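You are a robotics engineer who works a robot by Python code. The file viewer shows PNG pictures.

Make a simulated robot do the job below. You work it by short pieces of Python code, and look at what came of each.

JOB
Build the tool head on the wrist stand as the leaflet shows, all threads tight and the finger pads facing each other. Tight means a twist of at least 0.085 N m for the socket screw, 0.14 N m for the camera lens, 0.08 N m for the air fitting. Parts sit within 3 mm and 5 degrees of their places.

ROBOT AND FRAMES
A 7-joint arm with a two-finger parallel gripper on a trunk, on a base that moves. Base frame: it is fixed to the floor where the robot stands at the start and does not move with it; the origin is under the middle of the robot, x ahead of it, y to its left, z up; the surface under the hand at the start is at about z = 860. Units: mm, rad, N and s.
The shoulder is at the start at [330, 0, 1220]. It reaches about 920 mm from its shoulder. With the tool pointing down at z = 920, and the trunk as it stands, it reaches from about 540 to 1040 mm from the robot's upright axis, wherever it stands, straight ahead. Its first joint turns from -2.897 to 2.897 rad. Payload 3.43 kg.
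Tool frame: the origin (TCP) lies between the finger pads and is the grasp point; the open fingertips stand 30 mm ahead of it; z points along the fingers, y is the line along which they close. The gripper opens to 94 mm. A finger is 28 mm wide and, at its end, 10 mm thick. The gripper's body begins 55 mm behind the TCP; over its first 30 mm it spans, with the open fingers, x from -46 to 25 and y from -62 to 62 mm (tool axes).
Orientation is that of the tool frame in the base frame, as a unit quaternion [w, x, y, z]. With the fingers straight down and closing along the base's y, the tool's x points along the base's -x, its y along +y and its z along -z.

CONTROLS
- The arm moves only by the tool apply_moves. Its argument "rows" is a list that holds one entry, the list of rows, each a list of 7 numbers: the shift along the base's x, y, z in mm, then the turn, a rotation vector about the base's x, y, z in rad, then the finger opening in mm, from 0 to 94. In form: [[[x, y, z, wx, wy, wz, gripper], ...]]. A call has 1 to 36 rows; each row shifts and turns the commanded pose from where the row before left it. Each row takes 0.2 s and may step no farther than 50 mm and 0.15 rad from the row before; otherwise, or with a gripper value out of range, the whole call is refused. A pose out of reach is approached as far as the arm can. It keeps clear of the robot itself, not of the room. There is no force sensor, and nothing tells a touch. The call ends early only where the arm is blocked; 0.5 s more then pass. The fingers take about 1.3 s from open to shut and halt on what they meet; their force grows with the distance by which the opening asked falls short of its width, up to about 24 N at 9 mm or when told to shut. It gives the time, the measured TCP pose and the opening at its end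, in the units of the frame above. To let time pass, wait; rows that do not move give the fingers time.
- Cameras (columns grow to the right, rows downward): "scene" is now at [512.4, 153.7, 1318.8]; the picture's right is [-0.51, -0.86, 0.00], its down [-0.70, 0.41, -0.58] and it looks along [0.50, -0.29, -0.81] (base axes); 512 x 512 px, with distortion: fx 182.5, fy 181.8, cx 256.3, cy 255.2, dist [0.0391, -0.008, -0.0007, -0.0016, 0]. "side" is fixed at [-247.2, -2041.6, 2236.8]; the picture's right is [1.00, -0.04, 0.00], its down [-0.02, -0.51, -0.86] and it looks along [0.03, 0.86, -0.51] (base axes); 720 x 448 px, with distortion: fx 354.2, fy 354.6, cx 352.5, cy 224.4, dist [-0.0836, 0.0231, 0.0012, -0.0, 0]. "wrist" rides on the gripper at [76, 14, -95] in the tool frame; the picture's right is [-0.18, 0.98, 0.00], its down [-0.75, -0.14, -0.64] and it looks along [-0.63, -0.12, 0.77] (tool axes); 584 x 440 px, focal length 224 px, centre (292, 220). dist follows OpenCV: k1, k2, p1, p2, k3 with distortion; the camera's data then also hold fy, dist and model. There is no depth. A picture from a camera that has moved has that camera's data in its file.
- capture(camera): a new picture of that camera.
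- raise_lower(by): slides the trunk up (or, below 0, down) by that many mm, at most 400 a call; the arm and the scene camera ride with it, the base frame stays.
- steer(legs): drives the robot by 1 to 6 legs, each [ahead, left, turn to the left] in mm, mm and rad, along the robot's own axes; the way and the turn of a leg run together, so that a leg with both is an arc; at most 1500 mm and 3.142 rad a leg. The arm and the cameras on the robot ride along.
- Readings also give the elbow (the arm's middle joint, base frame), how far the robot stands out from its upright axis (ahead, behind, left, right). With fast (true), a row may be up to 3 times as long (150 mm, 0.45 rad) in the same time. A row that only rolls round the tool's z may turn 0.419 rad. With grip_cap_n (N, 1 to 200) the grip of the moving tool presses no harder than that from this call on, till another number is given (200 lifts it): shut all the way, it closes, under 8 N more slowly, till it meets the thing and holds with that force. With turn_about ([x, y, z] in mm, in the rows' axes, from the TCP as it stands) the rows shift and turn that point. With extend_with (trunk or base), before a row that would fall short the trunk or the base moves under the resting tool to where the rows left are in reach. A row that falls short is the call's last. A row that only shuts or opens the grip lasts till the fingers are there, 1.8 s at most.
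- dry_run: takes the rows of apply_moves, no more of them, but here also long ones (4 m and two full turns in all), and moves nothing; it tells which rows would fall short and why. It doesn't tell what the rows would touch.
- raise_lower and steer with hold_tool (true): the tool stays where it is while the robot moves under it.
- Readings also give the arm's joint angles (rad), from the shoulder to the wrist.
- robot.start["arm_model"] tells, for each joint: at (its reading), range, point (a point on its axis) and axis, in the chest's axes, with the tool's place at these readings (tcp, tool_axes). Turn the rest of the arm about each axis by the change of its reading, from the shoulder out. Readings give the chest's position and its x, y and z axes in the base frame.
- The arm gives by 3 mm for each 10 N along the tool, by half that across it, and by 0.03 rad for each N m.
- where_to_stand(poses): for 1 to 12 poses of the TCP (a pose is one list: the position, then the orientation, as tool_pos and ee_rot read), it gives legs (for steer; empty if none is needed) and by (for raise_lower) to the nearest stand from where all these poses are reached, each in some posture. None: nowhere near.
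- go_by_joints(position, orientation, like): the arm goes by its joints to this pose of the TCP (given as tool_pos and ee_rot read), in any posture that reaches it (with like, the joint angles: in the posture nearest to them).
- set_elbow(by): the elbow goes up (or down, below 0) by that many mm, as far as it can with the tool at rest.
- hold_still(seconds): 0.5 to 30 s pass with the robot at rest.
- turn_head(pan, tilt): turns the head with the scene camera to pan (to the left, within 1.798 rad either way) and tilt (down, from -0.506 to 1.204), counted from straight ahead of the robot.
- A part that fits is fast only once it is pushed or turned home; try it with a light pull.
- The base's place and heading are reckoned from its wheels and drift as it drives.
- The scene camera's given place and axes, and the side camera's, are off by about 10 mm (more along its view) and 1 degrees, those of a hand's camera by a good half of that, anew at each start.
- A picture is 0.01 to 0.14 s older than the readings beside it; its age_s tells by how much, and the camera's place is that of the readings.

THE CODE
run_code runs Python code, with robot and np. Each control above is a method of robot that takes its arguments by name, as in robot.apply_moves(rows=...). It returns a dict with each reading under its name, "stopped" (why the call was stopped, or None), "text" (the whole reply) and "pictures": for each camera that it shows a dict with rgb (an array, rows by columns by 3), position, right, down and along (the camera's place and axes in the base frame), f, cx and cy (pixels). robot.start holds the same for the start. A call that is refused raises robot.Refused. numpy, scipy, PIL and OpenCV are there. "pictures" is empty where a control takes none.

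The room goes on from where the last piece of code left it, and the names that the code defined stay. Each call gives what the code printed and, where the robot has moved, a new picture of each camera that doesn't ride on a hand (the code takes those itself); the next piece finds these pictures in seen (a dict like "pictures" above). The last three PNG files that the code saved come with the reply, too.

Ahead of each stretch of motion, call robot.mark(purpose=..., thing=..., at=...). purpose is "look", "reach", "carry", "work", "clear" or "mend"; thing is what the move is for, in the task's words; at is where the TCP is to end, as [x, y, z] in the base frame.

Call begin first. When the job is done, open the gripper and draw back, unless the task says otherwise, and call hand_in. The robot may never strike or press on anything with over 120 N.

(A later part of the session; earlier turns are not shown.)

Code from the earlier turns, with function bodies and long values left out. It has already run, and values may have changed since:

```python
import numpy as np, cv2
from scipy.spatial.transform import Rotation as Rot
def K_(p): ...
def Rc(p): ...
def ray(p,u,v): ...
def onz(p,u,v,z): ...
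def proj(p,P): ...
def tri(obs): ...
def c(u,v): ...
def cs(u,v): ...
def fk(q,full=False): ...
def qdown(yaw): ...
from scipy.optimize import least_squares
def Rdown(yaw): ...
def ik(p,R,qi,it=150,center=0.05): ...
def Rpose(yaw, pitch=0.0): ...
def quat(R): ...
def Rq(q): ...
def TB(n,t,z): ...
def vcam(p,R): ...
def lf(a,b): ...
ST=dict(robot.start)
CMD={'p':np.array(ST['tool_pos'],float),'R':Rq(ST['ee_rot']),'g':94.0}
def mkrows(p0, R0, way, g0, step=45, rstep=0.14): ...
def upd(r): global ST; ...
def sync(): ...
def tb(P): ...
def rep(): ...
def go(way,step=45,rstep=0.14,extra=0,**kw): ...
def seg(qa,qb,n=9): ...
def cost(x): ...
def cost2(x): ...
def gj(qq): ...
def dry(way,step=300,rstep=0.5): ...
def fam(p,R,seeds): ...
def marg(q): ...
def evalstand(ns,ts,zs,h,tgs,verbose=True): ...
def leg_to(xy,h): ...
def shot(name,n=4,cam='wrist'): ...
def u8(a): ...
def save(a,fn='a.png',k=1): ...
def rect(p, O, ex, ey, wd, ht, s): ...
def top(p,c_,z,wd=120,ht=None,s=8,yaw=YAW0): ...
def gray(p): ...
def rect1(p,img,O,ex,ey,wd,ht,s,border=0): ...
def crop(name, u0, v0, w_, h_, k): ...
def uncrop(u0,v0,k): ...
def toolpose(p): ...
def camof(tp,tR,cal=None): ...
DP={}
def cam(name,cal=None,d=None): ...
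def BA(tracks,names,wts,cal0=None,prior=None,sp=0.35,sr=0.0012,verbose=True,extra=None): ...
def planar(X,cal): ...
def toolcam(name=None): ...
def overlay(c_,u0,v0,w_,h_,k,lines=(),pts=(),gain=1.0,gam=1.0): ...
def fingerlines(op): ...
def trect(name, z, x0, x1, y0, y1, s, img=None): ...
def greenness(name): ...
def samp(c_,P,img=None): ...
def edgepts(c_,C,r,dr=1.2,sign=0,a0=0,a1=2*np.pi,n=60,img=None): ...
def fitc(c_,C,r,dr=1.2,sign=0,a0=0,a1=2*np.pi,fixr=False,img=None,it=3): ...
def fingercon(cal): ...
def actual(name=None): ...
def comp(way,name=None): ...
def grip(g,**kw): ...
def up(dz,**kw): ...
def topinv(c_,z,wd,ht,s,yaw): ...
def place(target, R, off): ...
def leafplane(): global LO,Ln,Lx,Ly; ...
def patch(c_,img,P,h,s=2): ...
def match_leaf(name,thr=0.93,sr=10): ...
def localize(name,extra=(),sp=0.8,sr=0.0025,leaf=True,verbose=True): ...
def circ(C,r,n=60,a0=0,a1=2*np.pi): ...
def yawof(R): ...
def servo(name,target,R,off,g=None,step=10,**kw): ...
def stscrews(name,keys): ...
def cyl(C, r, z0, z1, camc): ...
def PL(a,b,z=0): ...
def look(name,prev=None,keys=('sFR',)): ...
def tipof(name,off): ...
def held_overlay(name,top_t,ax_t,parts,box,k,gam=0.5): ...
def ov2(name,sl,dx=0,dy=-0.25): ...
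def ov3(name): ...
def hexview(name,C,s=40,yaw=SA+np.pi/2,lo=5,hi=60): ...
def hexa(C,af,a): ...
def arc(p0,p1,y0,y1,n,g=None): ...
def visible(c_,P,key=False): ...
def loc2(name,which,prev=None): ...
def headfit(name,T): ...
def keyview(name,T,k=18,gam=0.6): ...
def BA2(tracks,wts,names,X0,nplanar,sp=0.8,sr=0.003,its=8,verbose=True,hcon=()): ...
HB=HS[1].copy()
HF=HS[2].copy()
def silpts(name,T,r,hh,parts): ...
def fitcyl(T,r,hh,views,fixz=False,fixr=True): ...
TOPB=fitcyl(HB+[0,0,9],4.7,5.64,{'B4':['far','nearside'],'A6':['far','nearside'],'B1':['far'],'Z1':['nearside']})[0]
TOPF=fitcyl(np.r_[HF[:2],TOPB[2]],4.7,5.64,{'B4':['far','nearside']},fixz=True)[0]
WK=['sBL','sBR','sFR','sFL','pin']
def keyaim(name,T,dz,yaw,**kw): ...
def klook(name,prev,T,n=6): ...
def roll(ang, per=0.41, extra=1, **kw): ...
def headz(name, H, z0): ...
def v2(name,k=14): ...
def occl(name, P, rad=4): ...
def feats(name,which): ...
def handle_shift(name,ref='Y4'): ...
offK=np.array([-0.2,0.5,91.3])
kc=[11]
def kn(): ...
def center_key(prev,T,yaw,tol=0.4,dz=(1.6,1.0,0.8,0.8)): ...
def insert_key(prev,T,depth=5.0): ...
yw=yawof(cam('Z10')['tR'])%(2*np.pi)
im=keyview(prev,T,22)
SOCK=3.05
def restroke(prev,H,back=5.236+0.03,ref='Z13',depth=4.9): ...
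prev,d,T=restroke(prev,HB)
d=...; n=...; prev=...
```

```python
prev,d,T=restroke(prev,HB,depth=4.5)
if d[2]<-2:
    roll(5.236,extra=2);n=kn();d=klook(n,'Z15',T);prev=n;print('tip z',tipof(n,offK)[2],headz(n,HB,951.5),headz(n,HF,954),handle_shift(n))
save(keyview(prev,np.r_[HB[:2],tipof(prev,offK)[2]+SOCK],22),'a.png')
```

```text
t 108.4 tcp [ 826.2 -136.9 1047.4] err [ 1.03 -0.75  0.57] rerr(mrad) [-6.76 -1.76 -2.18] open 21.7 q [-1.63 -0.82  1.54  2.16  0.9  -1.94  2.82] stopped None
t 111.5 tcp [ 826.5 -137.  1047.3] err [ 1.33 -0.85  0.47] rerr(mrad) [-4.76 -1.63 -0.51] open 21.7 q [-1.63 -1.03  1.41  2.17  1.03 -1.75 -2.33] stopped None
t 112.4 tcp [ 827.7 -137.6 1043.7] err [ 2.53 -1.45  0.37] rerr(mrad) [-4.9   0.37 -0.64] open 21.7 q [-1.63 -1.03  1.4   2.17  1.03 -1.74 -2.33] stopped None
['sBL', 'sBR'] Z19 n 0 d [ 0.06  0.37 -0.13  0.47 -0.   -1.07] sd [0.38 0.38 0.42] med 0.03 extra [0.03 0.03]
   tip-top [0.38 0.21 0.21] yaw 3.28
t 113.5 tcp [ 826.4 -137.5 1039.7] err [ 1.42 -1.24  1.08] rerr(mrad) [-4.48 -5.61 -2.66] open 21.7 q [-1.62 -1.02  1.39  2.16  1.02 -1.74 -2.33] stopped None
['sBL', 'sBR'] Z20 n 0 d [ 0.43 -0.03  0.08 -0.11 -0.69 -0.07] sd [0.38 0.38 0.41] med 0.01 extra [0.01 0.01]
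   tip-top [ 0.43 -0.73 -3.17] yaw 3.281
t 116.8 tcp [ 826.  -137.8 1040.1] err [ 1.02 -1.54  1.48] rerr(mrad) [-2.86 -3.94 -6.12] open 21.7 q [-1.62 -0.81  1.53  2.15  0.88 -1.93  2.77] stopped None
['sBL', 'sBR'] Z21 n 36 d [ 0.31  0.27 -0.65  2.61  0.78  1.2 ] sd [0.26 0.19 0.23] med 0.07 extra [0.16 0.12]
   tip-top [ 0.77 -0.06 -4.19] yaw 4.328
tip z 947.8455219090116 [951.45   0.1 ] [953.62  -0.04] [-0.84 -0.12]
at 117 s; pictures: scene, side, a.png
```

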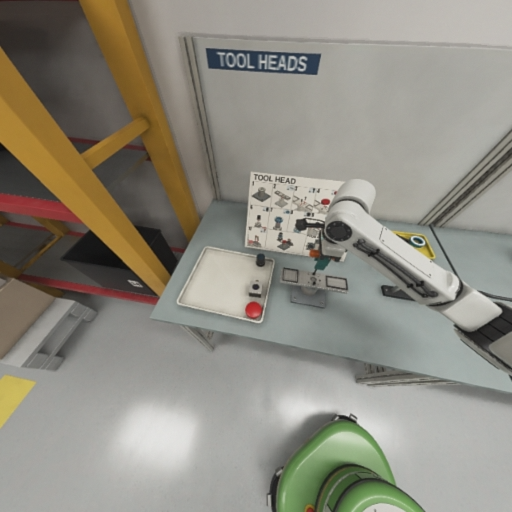

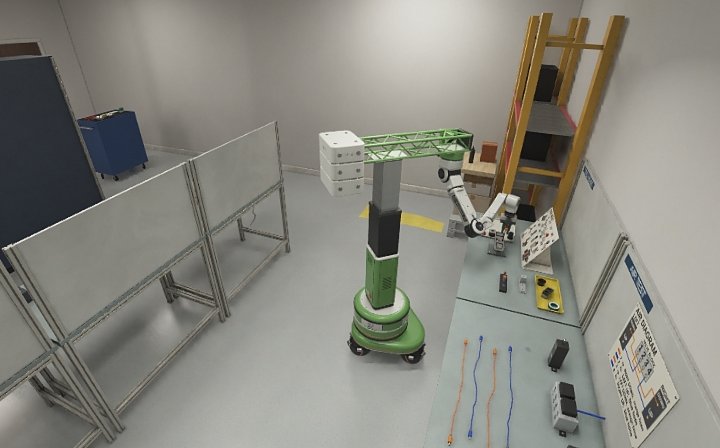

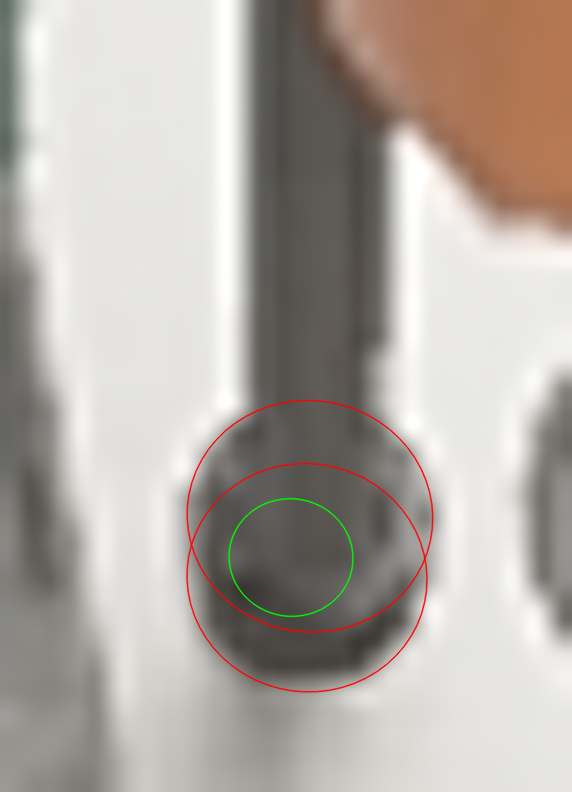

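```python
def yawerr(): return 1000*Rot.from_matrix(Rq(ST['ee_rot'])@CMD['R'].T).as_rotvec()[2]
def quiet(f,*a,**k):
    import io,contextlib
    with contextlib.redirect_stdout(io.StringIO()): return f(*a,**k)
def feel(total,first=0,stepa=0.33,cap=13,o0=None):
    done=0;o0=ST['opening'] if o0 is None else o0
    while done<total-1e-6:
        a=min(first if (first and done==0) else stepa,total-done);r=quiet(roll,a,extra=0,grip_cap_n=cap);done+=a
        shot('tmp',n=1)
        try: hs=handle_shift('tmp')
        except Exception: hs=np.array([9,9])
        print(round(done,2),'open',ST['opening'],'yawerr',round(yawerr(),1),'z',ST['tool_pos'][2],'handle',hs)
        if r['stopped'] or ST['opening']>o0+0.9 or abs(hs[1])>3: return True,done
    return False,done
prev,d,T=restroke(prev,HB,back=5.236+0.0,depth=4.2)
if d[2]<-2:
    hit,done=feel(5.236,first=1.9)
    n=kn();d=klook(n,'Z15',T);prev=n;print('tip z',tipof(n,offK)[2],headz(n,HB,951))
save(crop(prev,240,130,130,190,5),'a.png')
```

```text
t 117.5 tcp [ 825.1 -136.7 1046.3] err [ 0.12 -0.44 -0.82] rerr(mrad) [ 3.77  0.52 -0.56] open 21.7 q [-1.63 -0.81  1.55  2.16  0.9  -1.94  2.78] stopped None
t 120.6 tcp [ 825.9 -136.6 1046. ] err [ 0.92 -0.34 -1.12] rerr(mrad) [-5.19  4.36 -2.62] open 21.7 q [-1.63 -1.04  1.4   2.17  1.04 -1.74 -2.32] stopped None
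t 121.5 tcp [ 826.2 -138.1 1042.9] err [ 1.22 -1.84 -0.72] rerr(mrad) [-5.05  2.38 -4.62] open 21.7 q [-1.63 -1.04  1.4   2.16  1.04 -1.73 -2.32] stopped None
['sBL', 'sBR'] Z22 n 0 d [ 0.5   0.36  0.41  0.35 -0.84 -0.58] sd [0.38 0.38 0.42] med 0.04 extra [0.04 0.03]
   tip-top [ 0.01 -0.18  1.15] yaw 3.278
t 122.8 tcp [ 826.5 -138.7 1039.5] err [ 1.52 -2.53  1.23] rerr(mrad) [-6.62 -3.74 -6.64] open 21.7 q [-1.62 -1.03  1.38  2.16  1.02 -1.72 -2.32] stopped None
['sBL', 'sBR'] Z23 n 0 d [ 0.6  -0.11  0.13 -0.32 -0.95 -0.39] sd [0.37 0.38 0.41] med 0.02 extra [0.02 0.02]
   tip-top [ 0.42 -0.67 -3.18] yaw 3.277
1.9 open 21.9 yawerr -0.4 z 1038.2 handle [-0.7  -0.41]
2.23 open 21.9 yawerr -2.6 z 1038.1 handle [-0.58 -0.43]
2.56 open 21.9 yawerr -0.4 z 1038.1 handle [-0.63 -0.42]
2.89 open 21.9 yawerr 0.1 z 1038.0 handle [-0.62 -0.42]
3.22 open 21.9 yawerr -4.3 z 1038.5 handle [-0.67 -0.54]
3.55 open 21.9 yawerr -5.1 z 1038.4 handle [-0.52 -0.74]
3.88 open 21.9 yawerr -7.3 z 1038.4 handle [-0.5  -0.72]
4.21 open 21.9 yawerr 1.1 z 1038.3 handle [-0.53 -0.43]
4.54 open 21.9 yawerr -6.9 z 1038.3 handle [-0.55 -0.51]
4.87 open 21.9 yawerr -4.9 z 1038.3 handle [-0.29 -0.44]
5.2 open 21.9 yawerr 1.1 z 1038.3 handle [-0.91  0.15]
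5.24 open 21.9 yawerr 1.1 z 1038.2 handle [-0.86  0.32]
['sBL', 'sBR'] Z24 n 36 d [ 0.35  0.36  0.93  1.09 -2.55  2.45] sd [0.26 0.18 0.23] med 0.08 extra [0.15 0.04]
   tip-top [ 0.82  0.46 -3.72] yaw 4.336
tip z 947.1719709117551 [951.27   0.16]
at 131 s; pictures: scene, side, a.png
```

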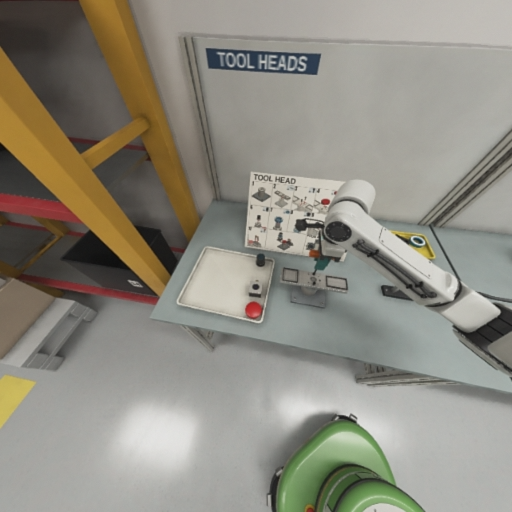

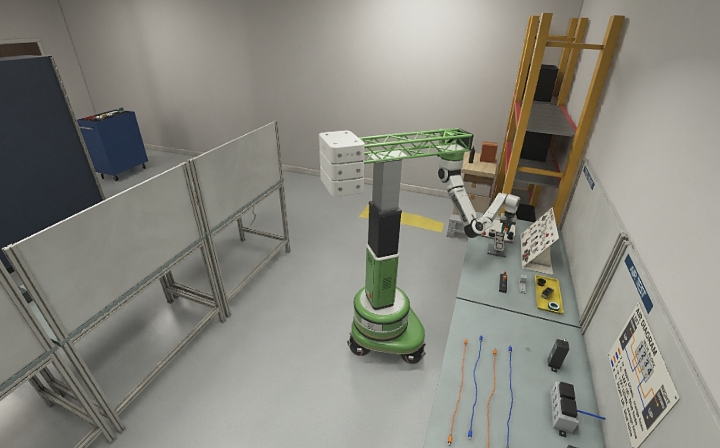

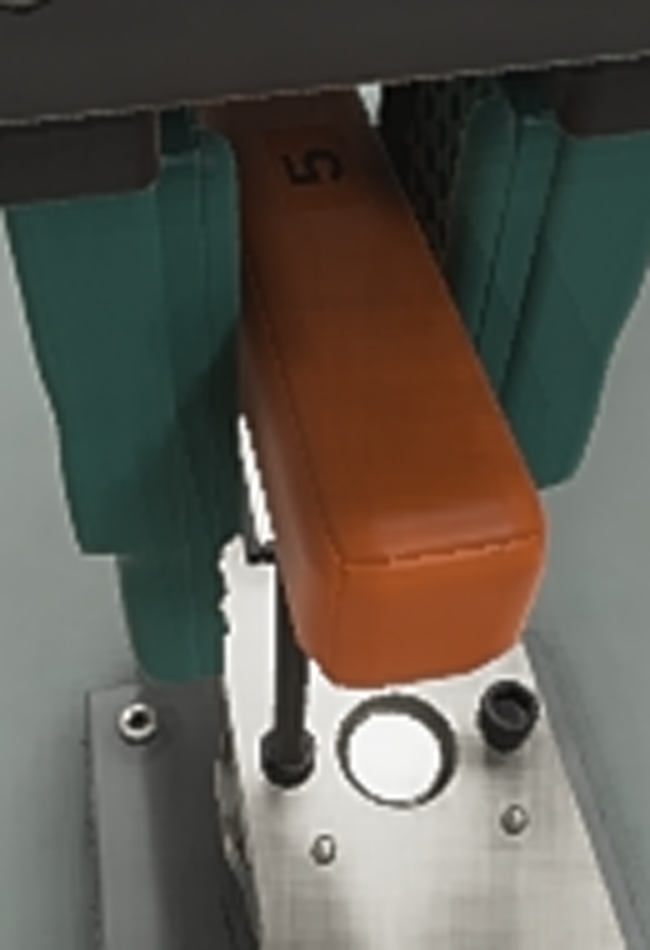

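```python
hit,done=feel(0.2,stepa=0.1,o0=21.9);print(ST['joint angles']);shot('Z25');save(np.hstack([crop(n,240,130,130,190,5) for n in ('Z24','Z25')]),'a.png')
```

```text
0.1 open 21.9 yawerr 4.0 z 1038.2 handle [-0.67  0.31]
0.2 open 21.9 yawerr -2.7 z 1038.3 handle [-0.61  0.33]
[-1.627, -0.75, 1.564, 2.142, 0.833, -1.969, 2.93]
at 132 s; pictures: scene, side, a.png
```

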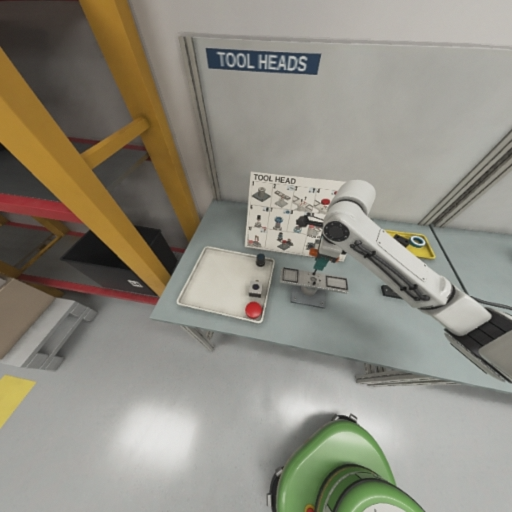

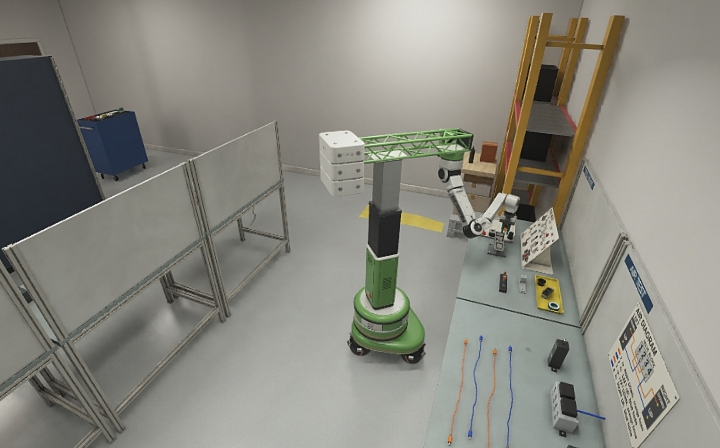

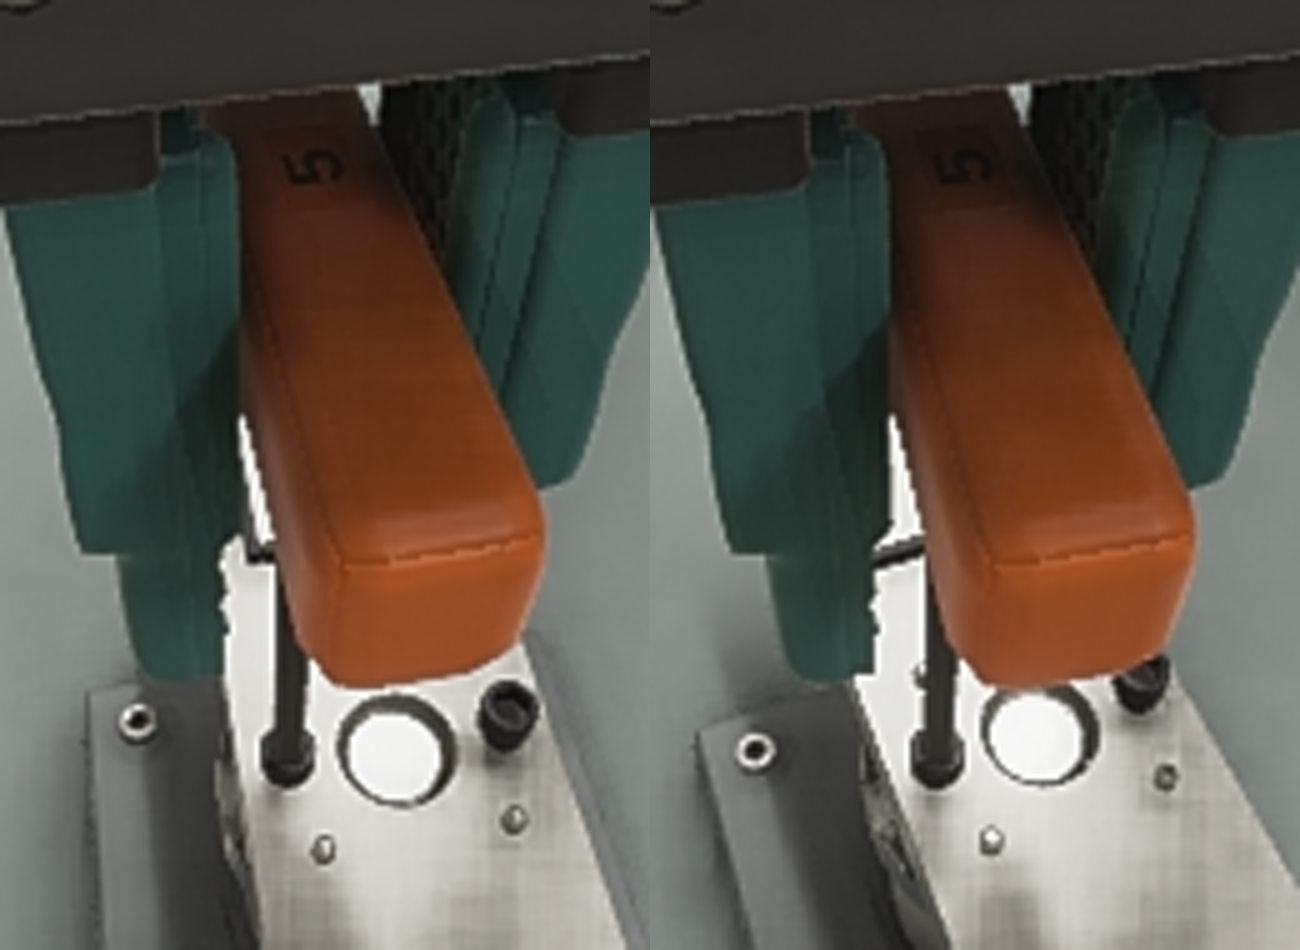

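```python
DP['Z25']=DP['Z24'].copy();loc2('Z25',WK);print(tipof('Z25',offK))
prev,d,T=restroke('Z25',HB,back=5.236+0.03,depth=4.2)
print(handle_shift(prev));im=[keyview('Z%d'%(kc[0]-1),T,22),keyview(prev,T,22)]
if d[2]<-2:
    hit,done=feel(5.236,stepa=0.33)
    n=kn();d=klook(n,None,T);prev=n;print('tip z',tipof(n,offK)[2],headz(n,HB,951))
save(crop(prev,240,130,130,190,5),'a.png');save(np.hstack(im),'b.png')
```

```text
['sBL', 'sBR'] Z25 n 35 d [ 0.6   0.12  0.41  0.76  0.68 11.56] sd [0.27 0.18 0.22] med 0.1 extra [0.09 0.09]
[ 827.52 -137.26  947.17]
t 133.2 tcp [ 826.1 -136.4 1041.4] err [ 1.12 -0.23 -5.37] rerr(mrad) [-4.05 -2.57 -2.68] open 22.2 q [-1.63 -0.75  1.58  2.15  0.84 -1.98  2.94] stopped None
t 136.3 tcp [ 825.4 -136.6 1046.3] err [ 0.42 -0.43 -0.47] rerr(mrad) [-4.73  0.22 -4.69] open 21.9 q [-1.63 -1.03  1.41  2.17  1.04 -1.74 -2.15] stopped None
t 137.2 tcp [ 825.8 -137.2 1043.5] err [ 0.82 -1.03  0.23] rerr(mrad) [-6.81 -5.75 -4.7 ] open 21.9 q [-1.62 -1.02  1.4   2.17  1.02 -1.74 -2.16] stopped None
['sBL', 'sBR'] Z25 n 0 d [ 0.56  0.55  0.31  0.6  -0.89 -1.46] sd [0.38 0.39 0.42] med 0.05 extra [0.05 0.04]
   tip-top [ 0.37 -0.25  2.67] yaw 3.109
t 138.7 tcp [ 825.7 -137.8 1040.4] err [ 0.91 -1.76  4.  ] rerr(mrad) [-6.76 -1.76 -2.69] open 21.9 q [-1.62 -1.02  1.4   2.16  1.01 -1.74 -2.16] stopped None
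['sBL', 'sBR'] Z26 n 0 d [ 1.07 -0.12  0.64 -0.65 -1.75 -1.57] sd [0.38 0.38 0.42] med 0.07 extra [0.07 0.06]
   tip-top [ 0.42 -0.61 -0.31] yaw 3.111
[ 2.1  -1.35]
at 139 s; pictures: scene, side, a.png, b.png
```

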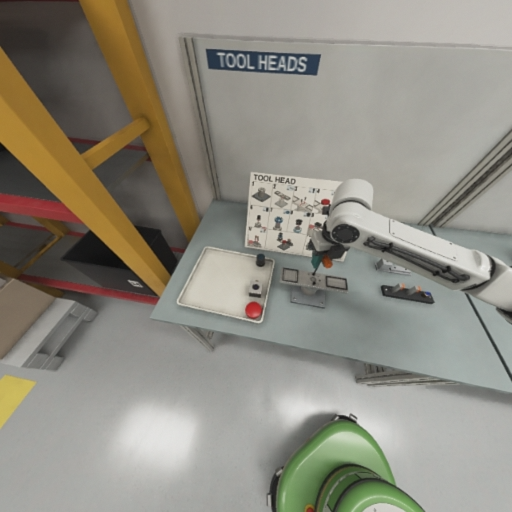

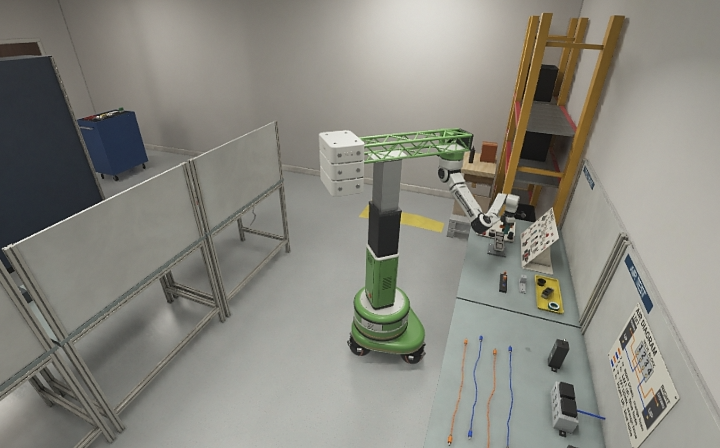

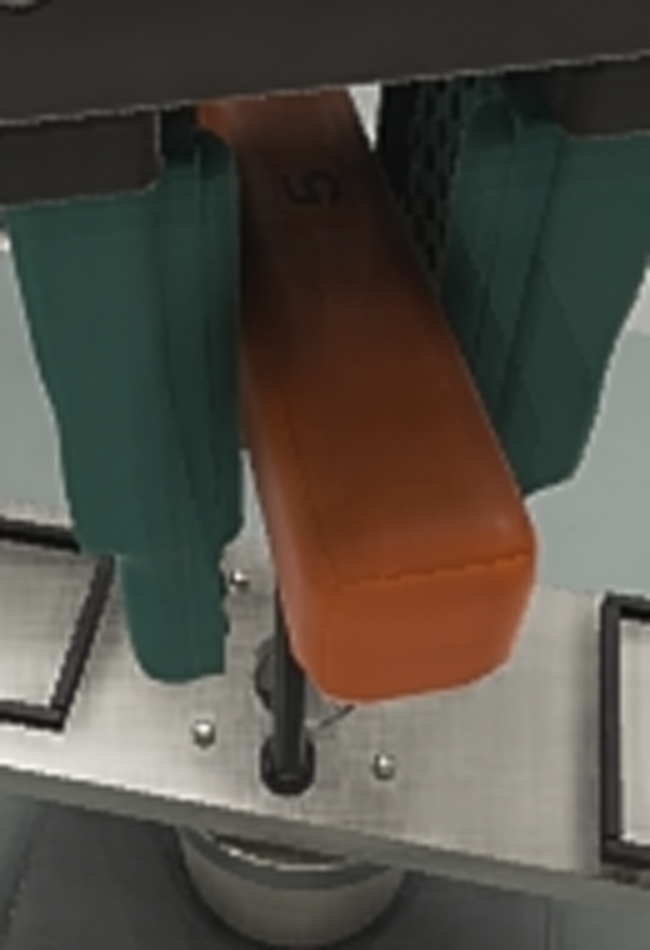

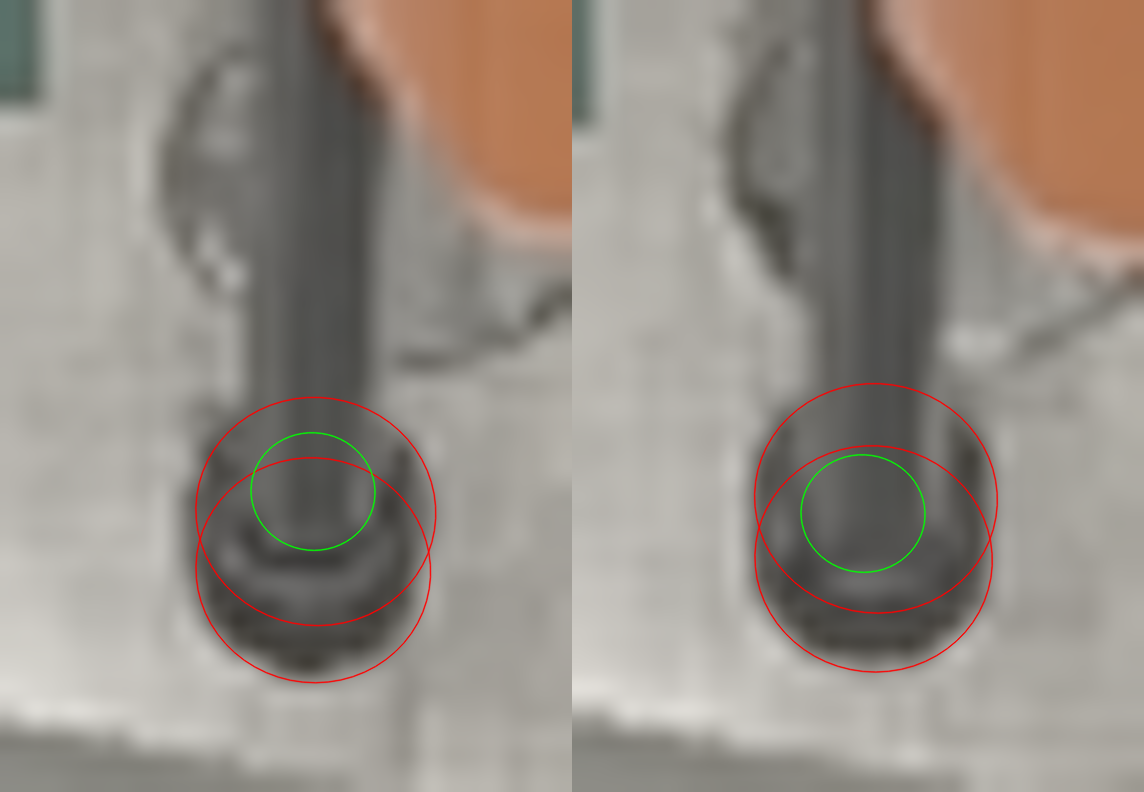

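```python
offK=np.array([-0.2,0.5,93.1])
up(3.0,step=3)
def feel2(total,stepa,cap,rise=0.7):
    done=0;o0=None
    while done<total-1e-6:
        r=quiet(roll,stepa,extra=1,grip_cap_n=cap);done+=stepa
        shot('tmp',n=2)
        try: hs=handle_shift('tmp')
        except Exception: hs=np.array([9,9])
        print(round(done,2),'open',ST['opening'],'yawerr',round(yawerr(),1),'z',ST['tool_pos'][2],'handle',hs)
        if r['stopped'] or ST['opening']>22.0+rise: return True,done
    return False,done
hit,done=feel2(0.9,0.1,7)
shot('Z27');save(np.hstack([crop(n,240,130,130,190,5) for n in ('Z26','Z27')]),'a.png')
```

```text
t 139.4 tcp [ 825.8 -137.4 1040.4] err [ 1.01 -1.36  1.  ] rerr(mrad) [-8.76 -1.73 -4.69] open 21.9 q [-1.62 -1.02  1.4   2.16  1.01 -1.74 -2.16] stopped None
0.1 open 22.1 yawerr 5.2 z 1040.3 handle [ 2.08 -0.47]
0.2 open 22.1 yawerr 4.9 z 1040.3 handle [ 1.93 -0.12]
0.3 open 22.1 yawerr 7.9 z 1040.3 handle [1.8  0.49]
0.4 open 22.1 yawerr 6.3 z 1040.3 handle [1.76 0.2 ]
0.5 open 22.1 yawerr 11.7 z 1040.3 handle [1.74 0.48]
0.6 open 22.4 yawerr 11.6 z 1040.2 handle [1.8  0.83]
0.7 open 22.4 yawerr 12.3 z 1040.2 handle [1.94 1.7 ]
0.8 open 23.1 yawerr 6.5 z 1040.1 handle [2.01 2.85]
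at 144 s; pictures: scene, side, a.png
```

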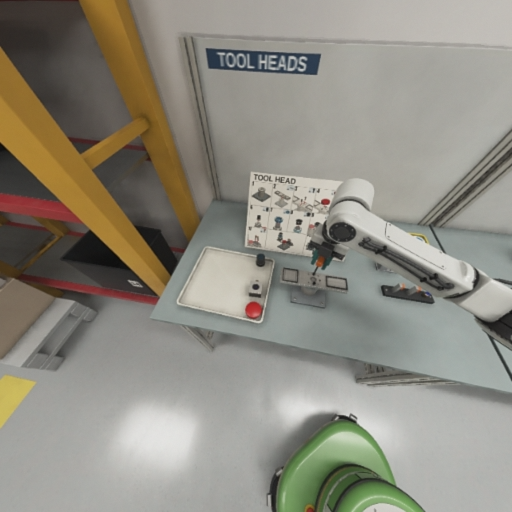

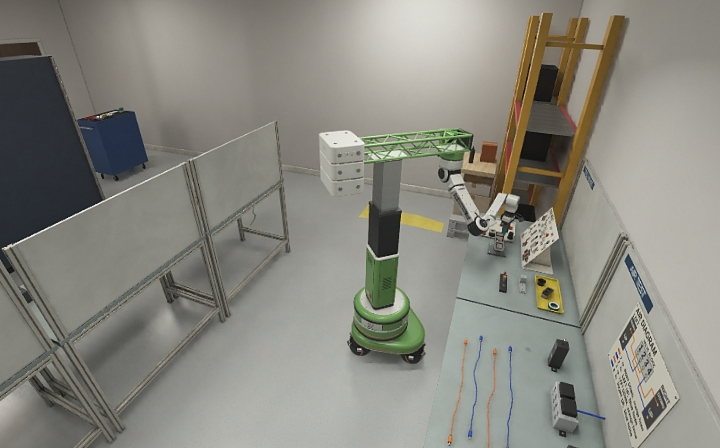

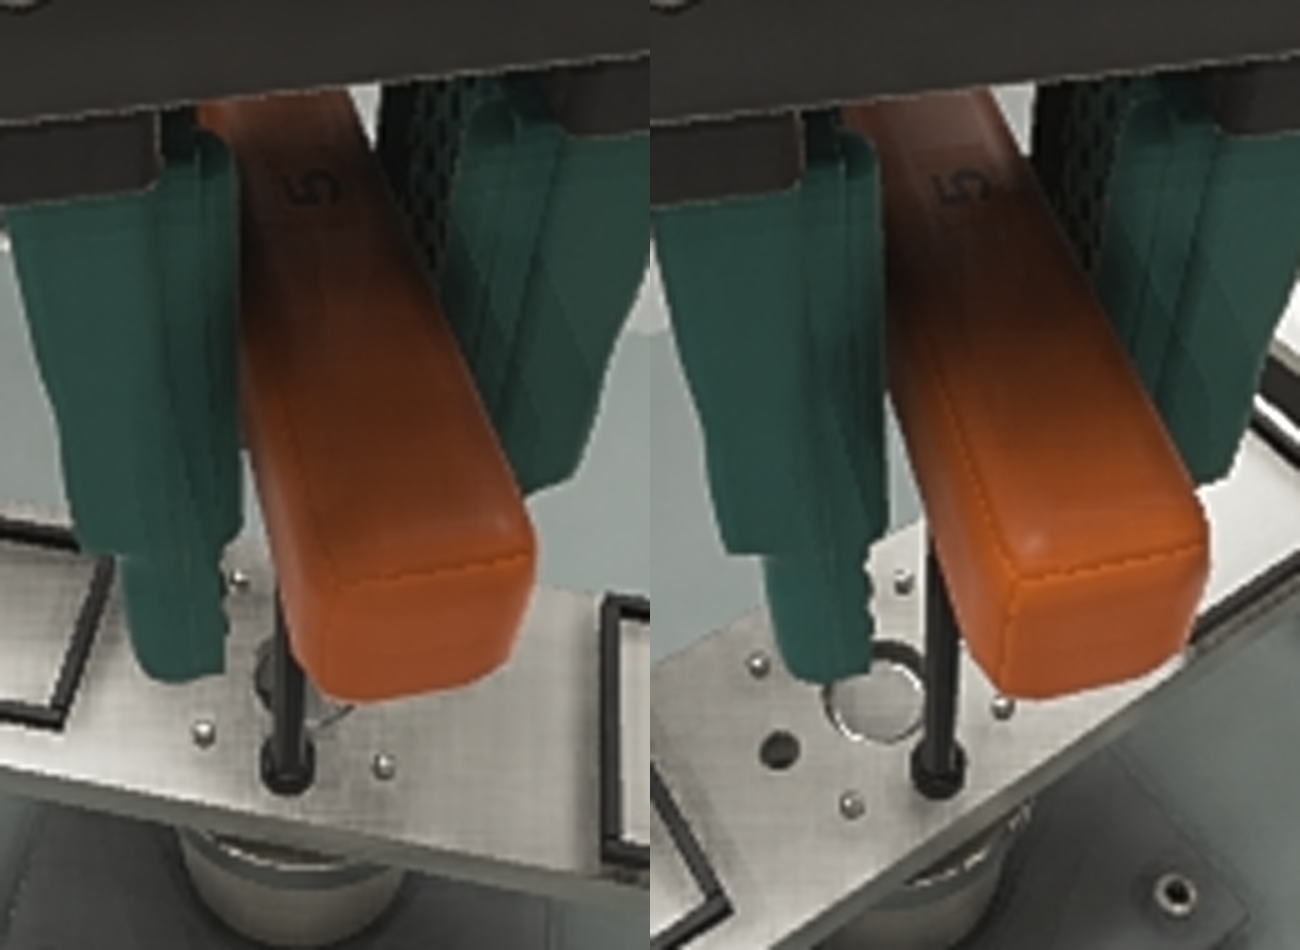

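```python
hit,done=feel2(0.8,0.1,10,rise=1.0)
```

```text
0.1 open 23.5 yawerr 9.8 z 1040.1 handle [2.11 4.17]
at 145 s; pictures: scene, side
```

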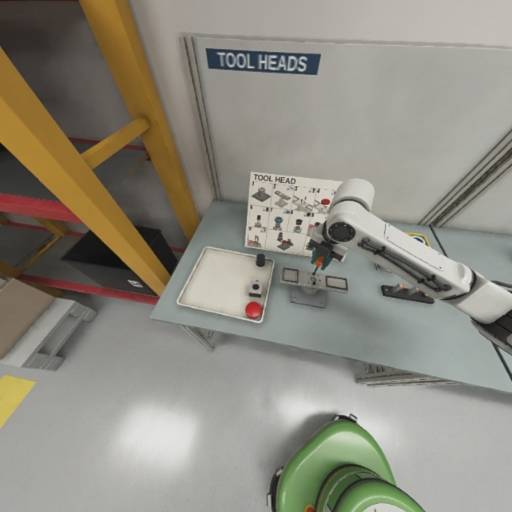

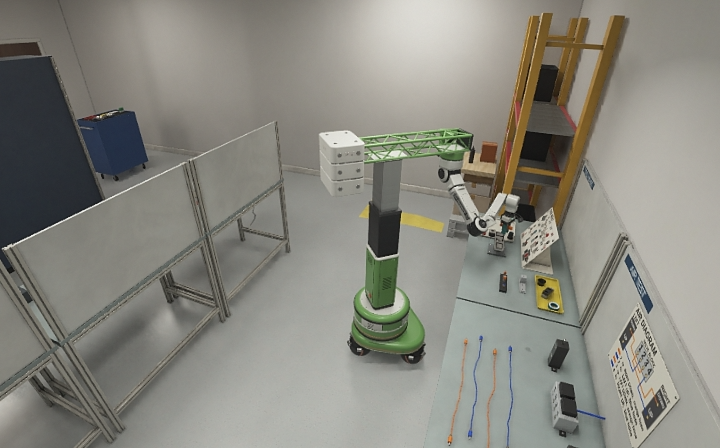

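```python
roll(-0.13,extra=1);shot('tmp',n=2);print(handle_shift('tmp'))
```

```text
t 145.8 tcp [ 825.8 -137.1 1040.3] err [ 1.01 -1.06  0.9 ] rerr(mrad) [-5.21  1.93 -3.8 ] open 22.3 q [-1.62 -0.92  1.46  2.15  0.96 -1.83 -1.45] stopped None
[ 2.28 -0.35]
at 146 s; pictures: scene, side
```

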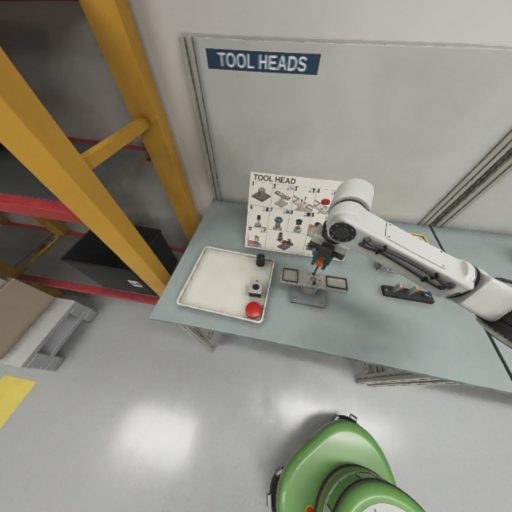

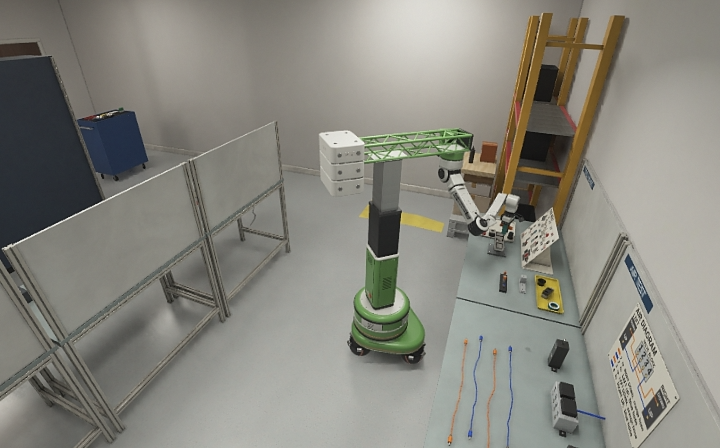

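```python
roll(-0.06,extra=1);shot('tmp',n=2);print(handle_shift('tmp'))
up(7,step=2.4,extra=2,grip_cap_n=200);n=kn();T=np.r_[HB[:2],950.5];d=klook(n,None,T);prev=n;print(handle_shift(n))
save(np.hstack([keyview(n,T,22)]),'a.png')
```

```text
t 146.4 tcp [ 825.8 -137.2 1040.3] err [ 1.01 -1.16  0.9 ] rerr(mrad) [-7.18  2.69 -3.63] open 22.3 q [-1.62 -0.93  1.45  2.15  0.97 -1.82 -1.5 ] stopped None
[ 2.29 -0.49]
t 147.4 tcp [ 827.3 -137.6 1046. ] err [ 2.51 -1.56 -0.4 ] rerr(mrad) [-7.18  2.69 -3.63] open 21.6 q [-1.62 -0.94  1.46  2.16  0.98 -1.83 -1.49] stopped None
['sBL', 'sBR', 'pin'] Z27 n 14 d [-0.11 -0.75  0.29 -0.26 -1.15  1.45] sd [0.23 0.17 0.21] med 0.08 extra [0.14 0.11 0.15]
   tip-top [-0.75 -0.31  2.24] yaw 2.401
[ 2.29 -0.52]
at 147 s; pictures: scene, side, a.png
```

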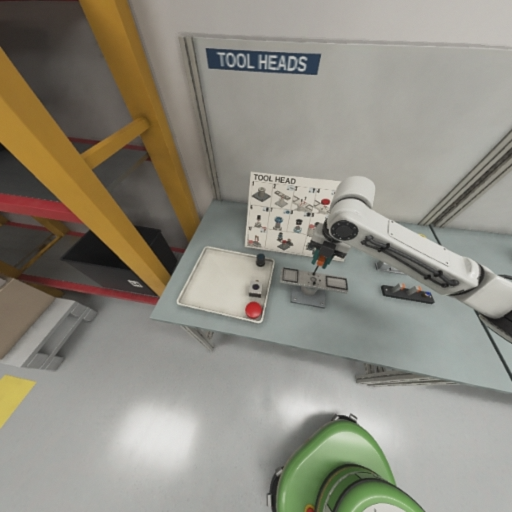

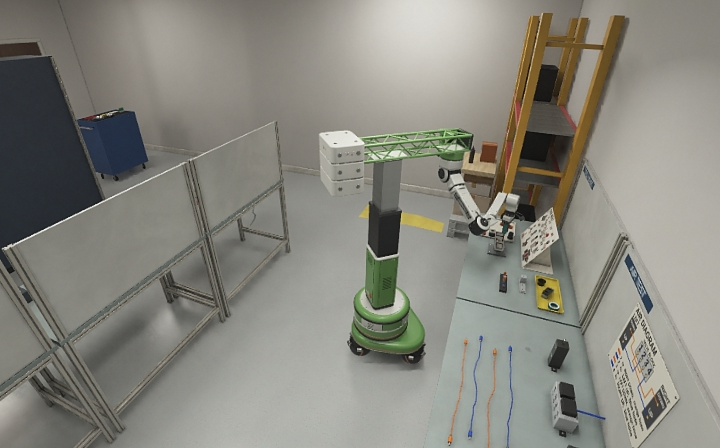

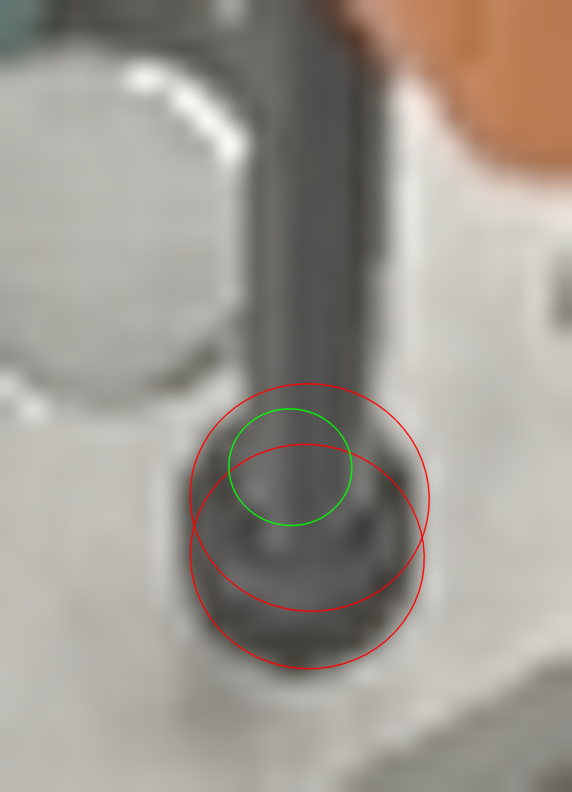

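```python
TF=np.r_[TOPF[:2],954.2];y0=yawof(CMD['R'])%(2*np.pi);e_=np.array([1.2,-1.2,0])
p1=place(TF+[0,0,17],Rpose(3.75),offK)-e_
robot.mark(purpose='work',thing='socket screw',at=place(TF,Rpose(3.75),offK).tolist())
go([(CMD['p']+[0,0,9],None,None,5)]+arc(CMD['p']+[0,0,9],p1+[0,0,2],y0,3.62,9)+[(p1,Rpose(3.75),None)],extra=2)
n=kn();d=klook(n,'Z3',TF,n=10);prev=n;print(handle_shift(n))
tc=toolcam(n);print([fitc(tc,[0,0,z],2.5,0.9,sign=1,a0=-1.4,a1=1.6,fixr=True) for z in (93.1,)])
save(np.hstack([overlay(toolcam('Y4'),282,262,30,40,22,[circ([-0.2,0.5,91.3],2.4)],gam=0.6),overlay(tc,282,262,30,40,22,[circ(offK,2.4)],gam=0.6)]),'a.png')
```

```text
t 150.4 tcp [ 791.5 -122.8 1064.4] err [ 1.06 -1.56  0.1 ] rerr(mrad) [-1.91 -0.6   2.85] open 21.6 q [-1.59 -1.06  1.36  2.31  1.06 -1.77 -2.69] stopped None
['sBL', 'sBR', 'pin'] Z28 n 16 d [ 0.35  0.22  0.04  1.81  0.23 -0.66] sd [0.29 0.19 0.29] med 0.06 extra [0.16 0.19 0.06]
   tip-top [ 0.82 -0.75 16.81] yaw 3.754
[2.33 0.02]
[(array([-0.67, -0.17, 93.1 ]), 2.5, 0.048933241881228495)]
at 150 s; pictures: scene, side, a.png
```

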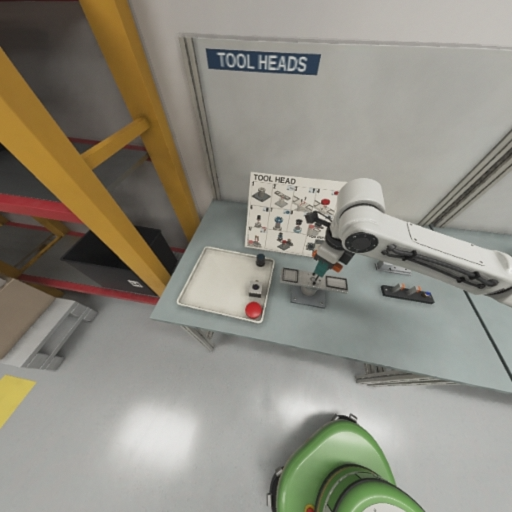

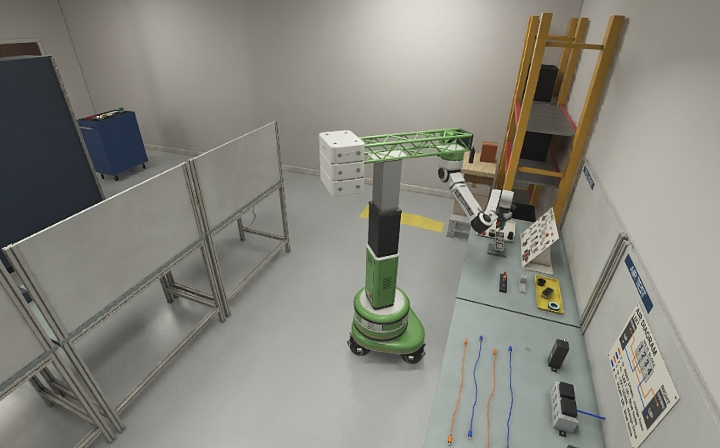

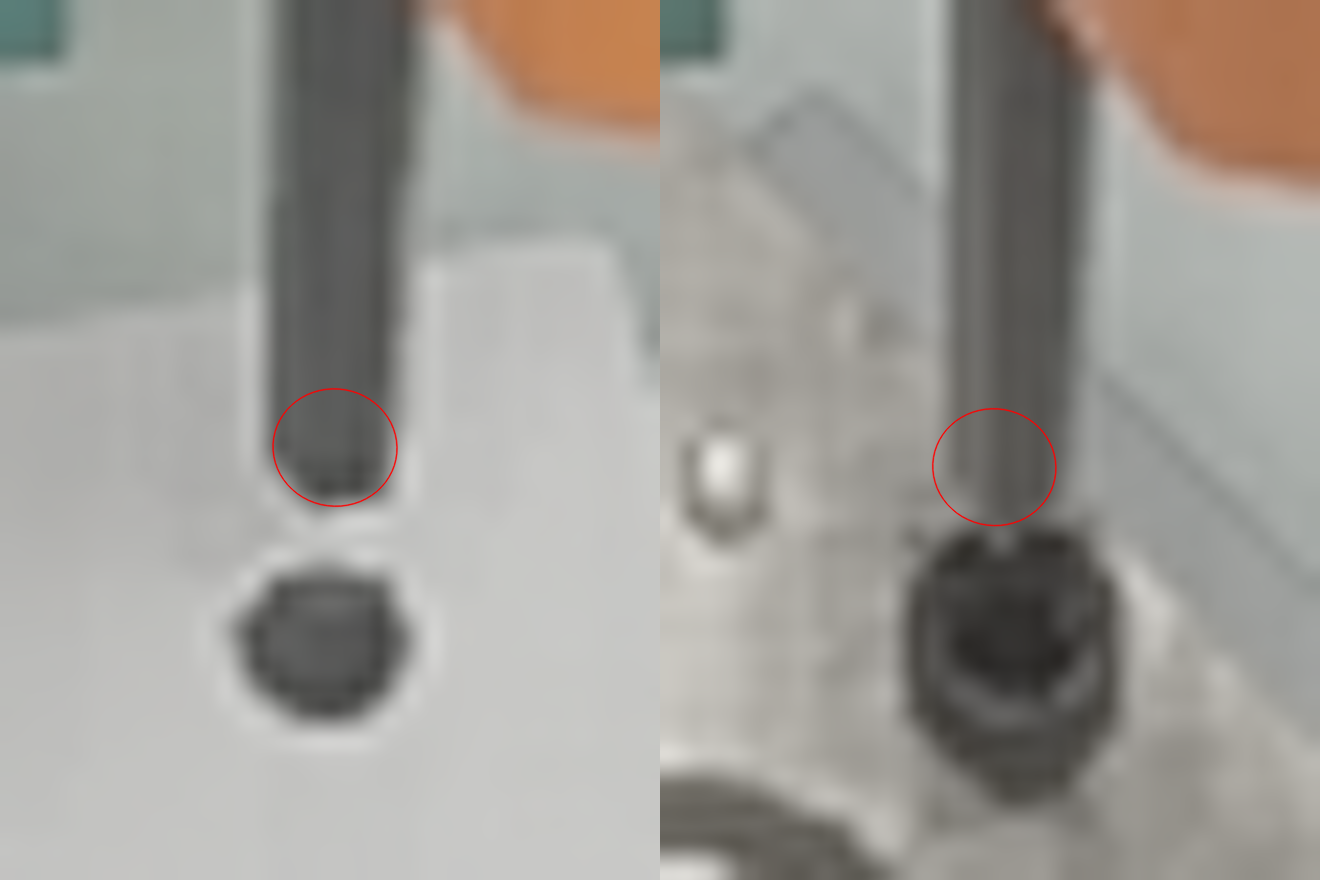

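```python
def markshift(name,ref='Y4'):
    def f(n):
        g=np.log(crop(n,290,150,28,30,8)[...,0]+5);return cv2.GaussianBlur(g,(0,0),3)-cv2.GaussianBlur(g,(0,0),16)
    a=f(name);b=f(ref)[60:160,50:170];cc=cv2.matchTemplate(a,b,cv2.TM_CCOEFF_NORMED);_,mx,_,(i,j)=cv2.minMaxLoc(cc);return np.array([j-60,i-50])/8,mx
print(markshift(prev),markshift('Z26'),markshift('Z21'))
def keypose(ms,hs,ts):
    tc=toolcam();P=np.array([[0,0,-30.15],[40,0,-8],[1.5,0.5,91.3]]);v0=proj(tc,P)[:,1]
    def mv(x,P): return P+np.c_[x[0]+x[2]*(P[:,2]+20),0*P[:,0],x[1]-x[2]*P[:,0]]
    s_=least_squares(lambda x:np.r_[(v0-proj(tc,mv(x,P))[:,1]-[ms,hs,ts])/[0.15,0.2,0.25],x[0]/1.0],[0,0,0],x_scale=[1,1,.01])
    return s_.x,mv(s_.x,np.array([[-0.2,0.5,91.3]]))[0]
x_,o_=keypose(markshift(prev)[0][0],2.33,42/22);print(x_,o_)
print(fitcyl(TF,4.75,5.64,{'B4':['far','nearside'],'Z15':['far','nearside'],'Z21':['far','nearside'],'Z6':['far','nearside']}))
print(fitcyl(TF,4.75,5.64,{prev:['nearside'],'Z24':['far','nearside']},fixz=True),HF)
def hv(name,C,lo,hi): return hexview(name,C,s=28,yaw=0,lo=lo,hi=hi)
save(np.vstack([np.hstack([hv(prev,TF,8,55),hv('Z24',TF,8,65),hv('Z6',TF,8,55),hv('B4',TF,8,50)]),np.hstack([hv('Z1',TOPB,8,55),hv('Z10',TOPB,8,55),hv('A6',TOPB,8,55),hv('B4',TOPB,8,50)])]),'a.png')
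```

```text
(array([3.12, 0.  ]), 0.9658436179161072) (array([ 3.62, -0.25]), 0.9580298066139221) (array([-0.5 , -0.12]), 0.965127170085907)
[0.34 1.46 0.01] [ 0.88  0.5  92.76]
(array([ 791.73, -122.75,  954.01]), 4.75, np.float64(0.10213278043161855))
(array([ 791.91, -122.74,  954.2 ]), 4.75, np.float64(0.09853261522727808)) [ 791.71 -122.42  944.47]
at 150 s; pictures: a.png
```

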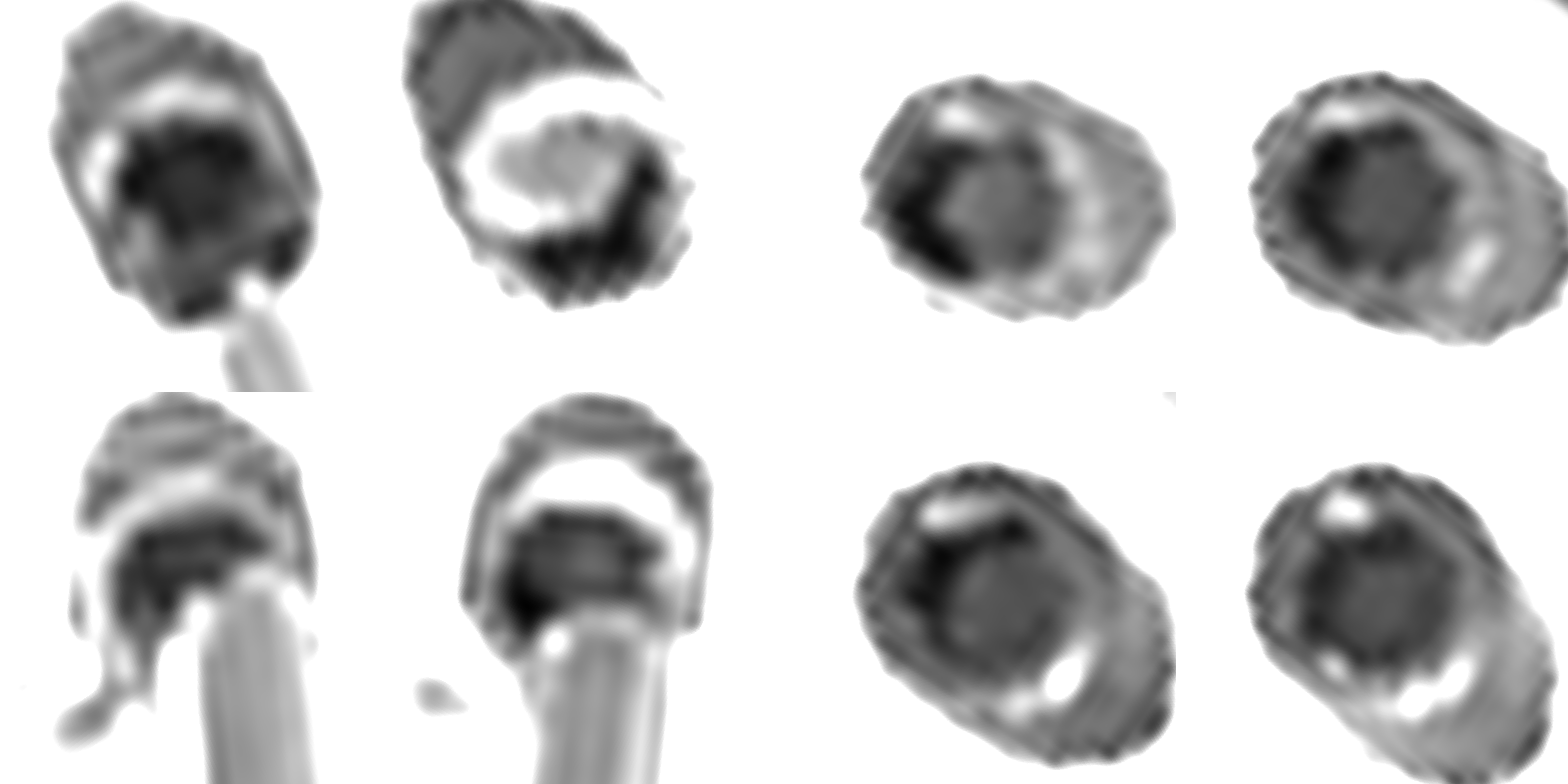

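```python
offK=np.array([0.7,-0.15,92.8]);TF=np.array([791.8,-122.7,954.0])
keyaim(prev,TF,2.6,3.2,step=5);n=kn();d=klook(n,'Z13',TF);prev=n
if np.hypot(d[0],d[1])>0.4: prev,d=center_key(prev,TF,3.2,tol=0.45,dz=(1.2,0.8,0.8))
im=[keyview(prev,TF,22)];HREF=prev
prev,d=insert_key(prev,TF,4.3);im.append(keyview(prev,TF,22))
if d[2]<-2:
    roll(5.236,extra=2);n=kn();d=klook(n,'Z15',TF);prev=n;print('tip z',tipof(n,offK)[2],headz(n,HF,953),handle_shift(n));im.append(keyview(prev,TF,22))
save(np.hstack(im),'a.png')
```

```text
t 151.7 tcp [ 790.2 -123.  1049.5] err [ 1.17 -1.91 -0.09] rerr(mrad) [ 2.36  2.74 -0.47] open 21.6 q [-1.56 -0.94  1.38  2.29  0.97 -1.85 -2.21] stopped None
['sBL', 'sBR', 'pin'] Z29 n 0 d [ 0.82 -0.01  0.06  1.36 -1.89 -2.11] sd [0.31 0.22 0.37] med 0.07 extra [0.07 0.07 0.04]
   tip-top [-0.02 -0.27  2.84] yaw 3.194
t 153.2 tcp [ 790.7 -122.6 1042.6] err [ 1.66 -1.64  0.16] rerr(mrad) [-1.58  0.63  3.52] open 21.6 q [-1.56 -0.94  1.36  2.28  0.96 -1.83 -2.21] stopped None
['sBL', 'sBR', 'pin'] Z30 n 0 d [ 0.08  0.08  1.22  2.3  -2.56 -1.09] sd [0.3  0.21 0.36] med 0.08 extra [0.08 0.06 0.09]
   tip-top [ 0.36 -0.11 -2.25] yaw 3.2
t 156.4 tcp [ 790.1 -123.  1043.7] err [ 1.06 -2.04  1.26] rerr(mrad) [ 0.52 -2.77 -7.78] open 21.6 q [-1.54 -0.79  1.44  2.27  0.86 -1.96  2.94] stopped None
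['sBL', 'sBR', 'sFL', 'pin'] Z31 n 35 d [ 0.59 -0.09  0.08  4.01  0.64 -0.34] sd [0.2  0.13 0.2 ] med 0.08 extra [0.25 0.13 0.22 0.11]
   tip-top [-0.07  0.68 -3.17] yaw 4.235
tip z 950.8325832842022 [954.75   0.21] [ 2.42 -0.03]
at 156 s; pictures: scene, side, a.png
```

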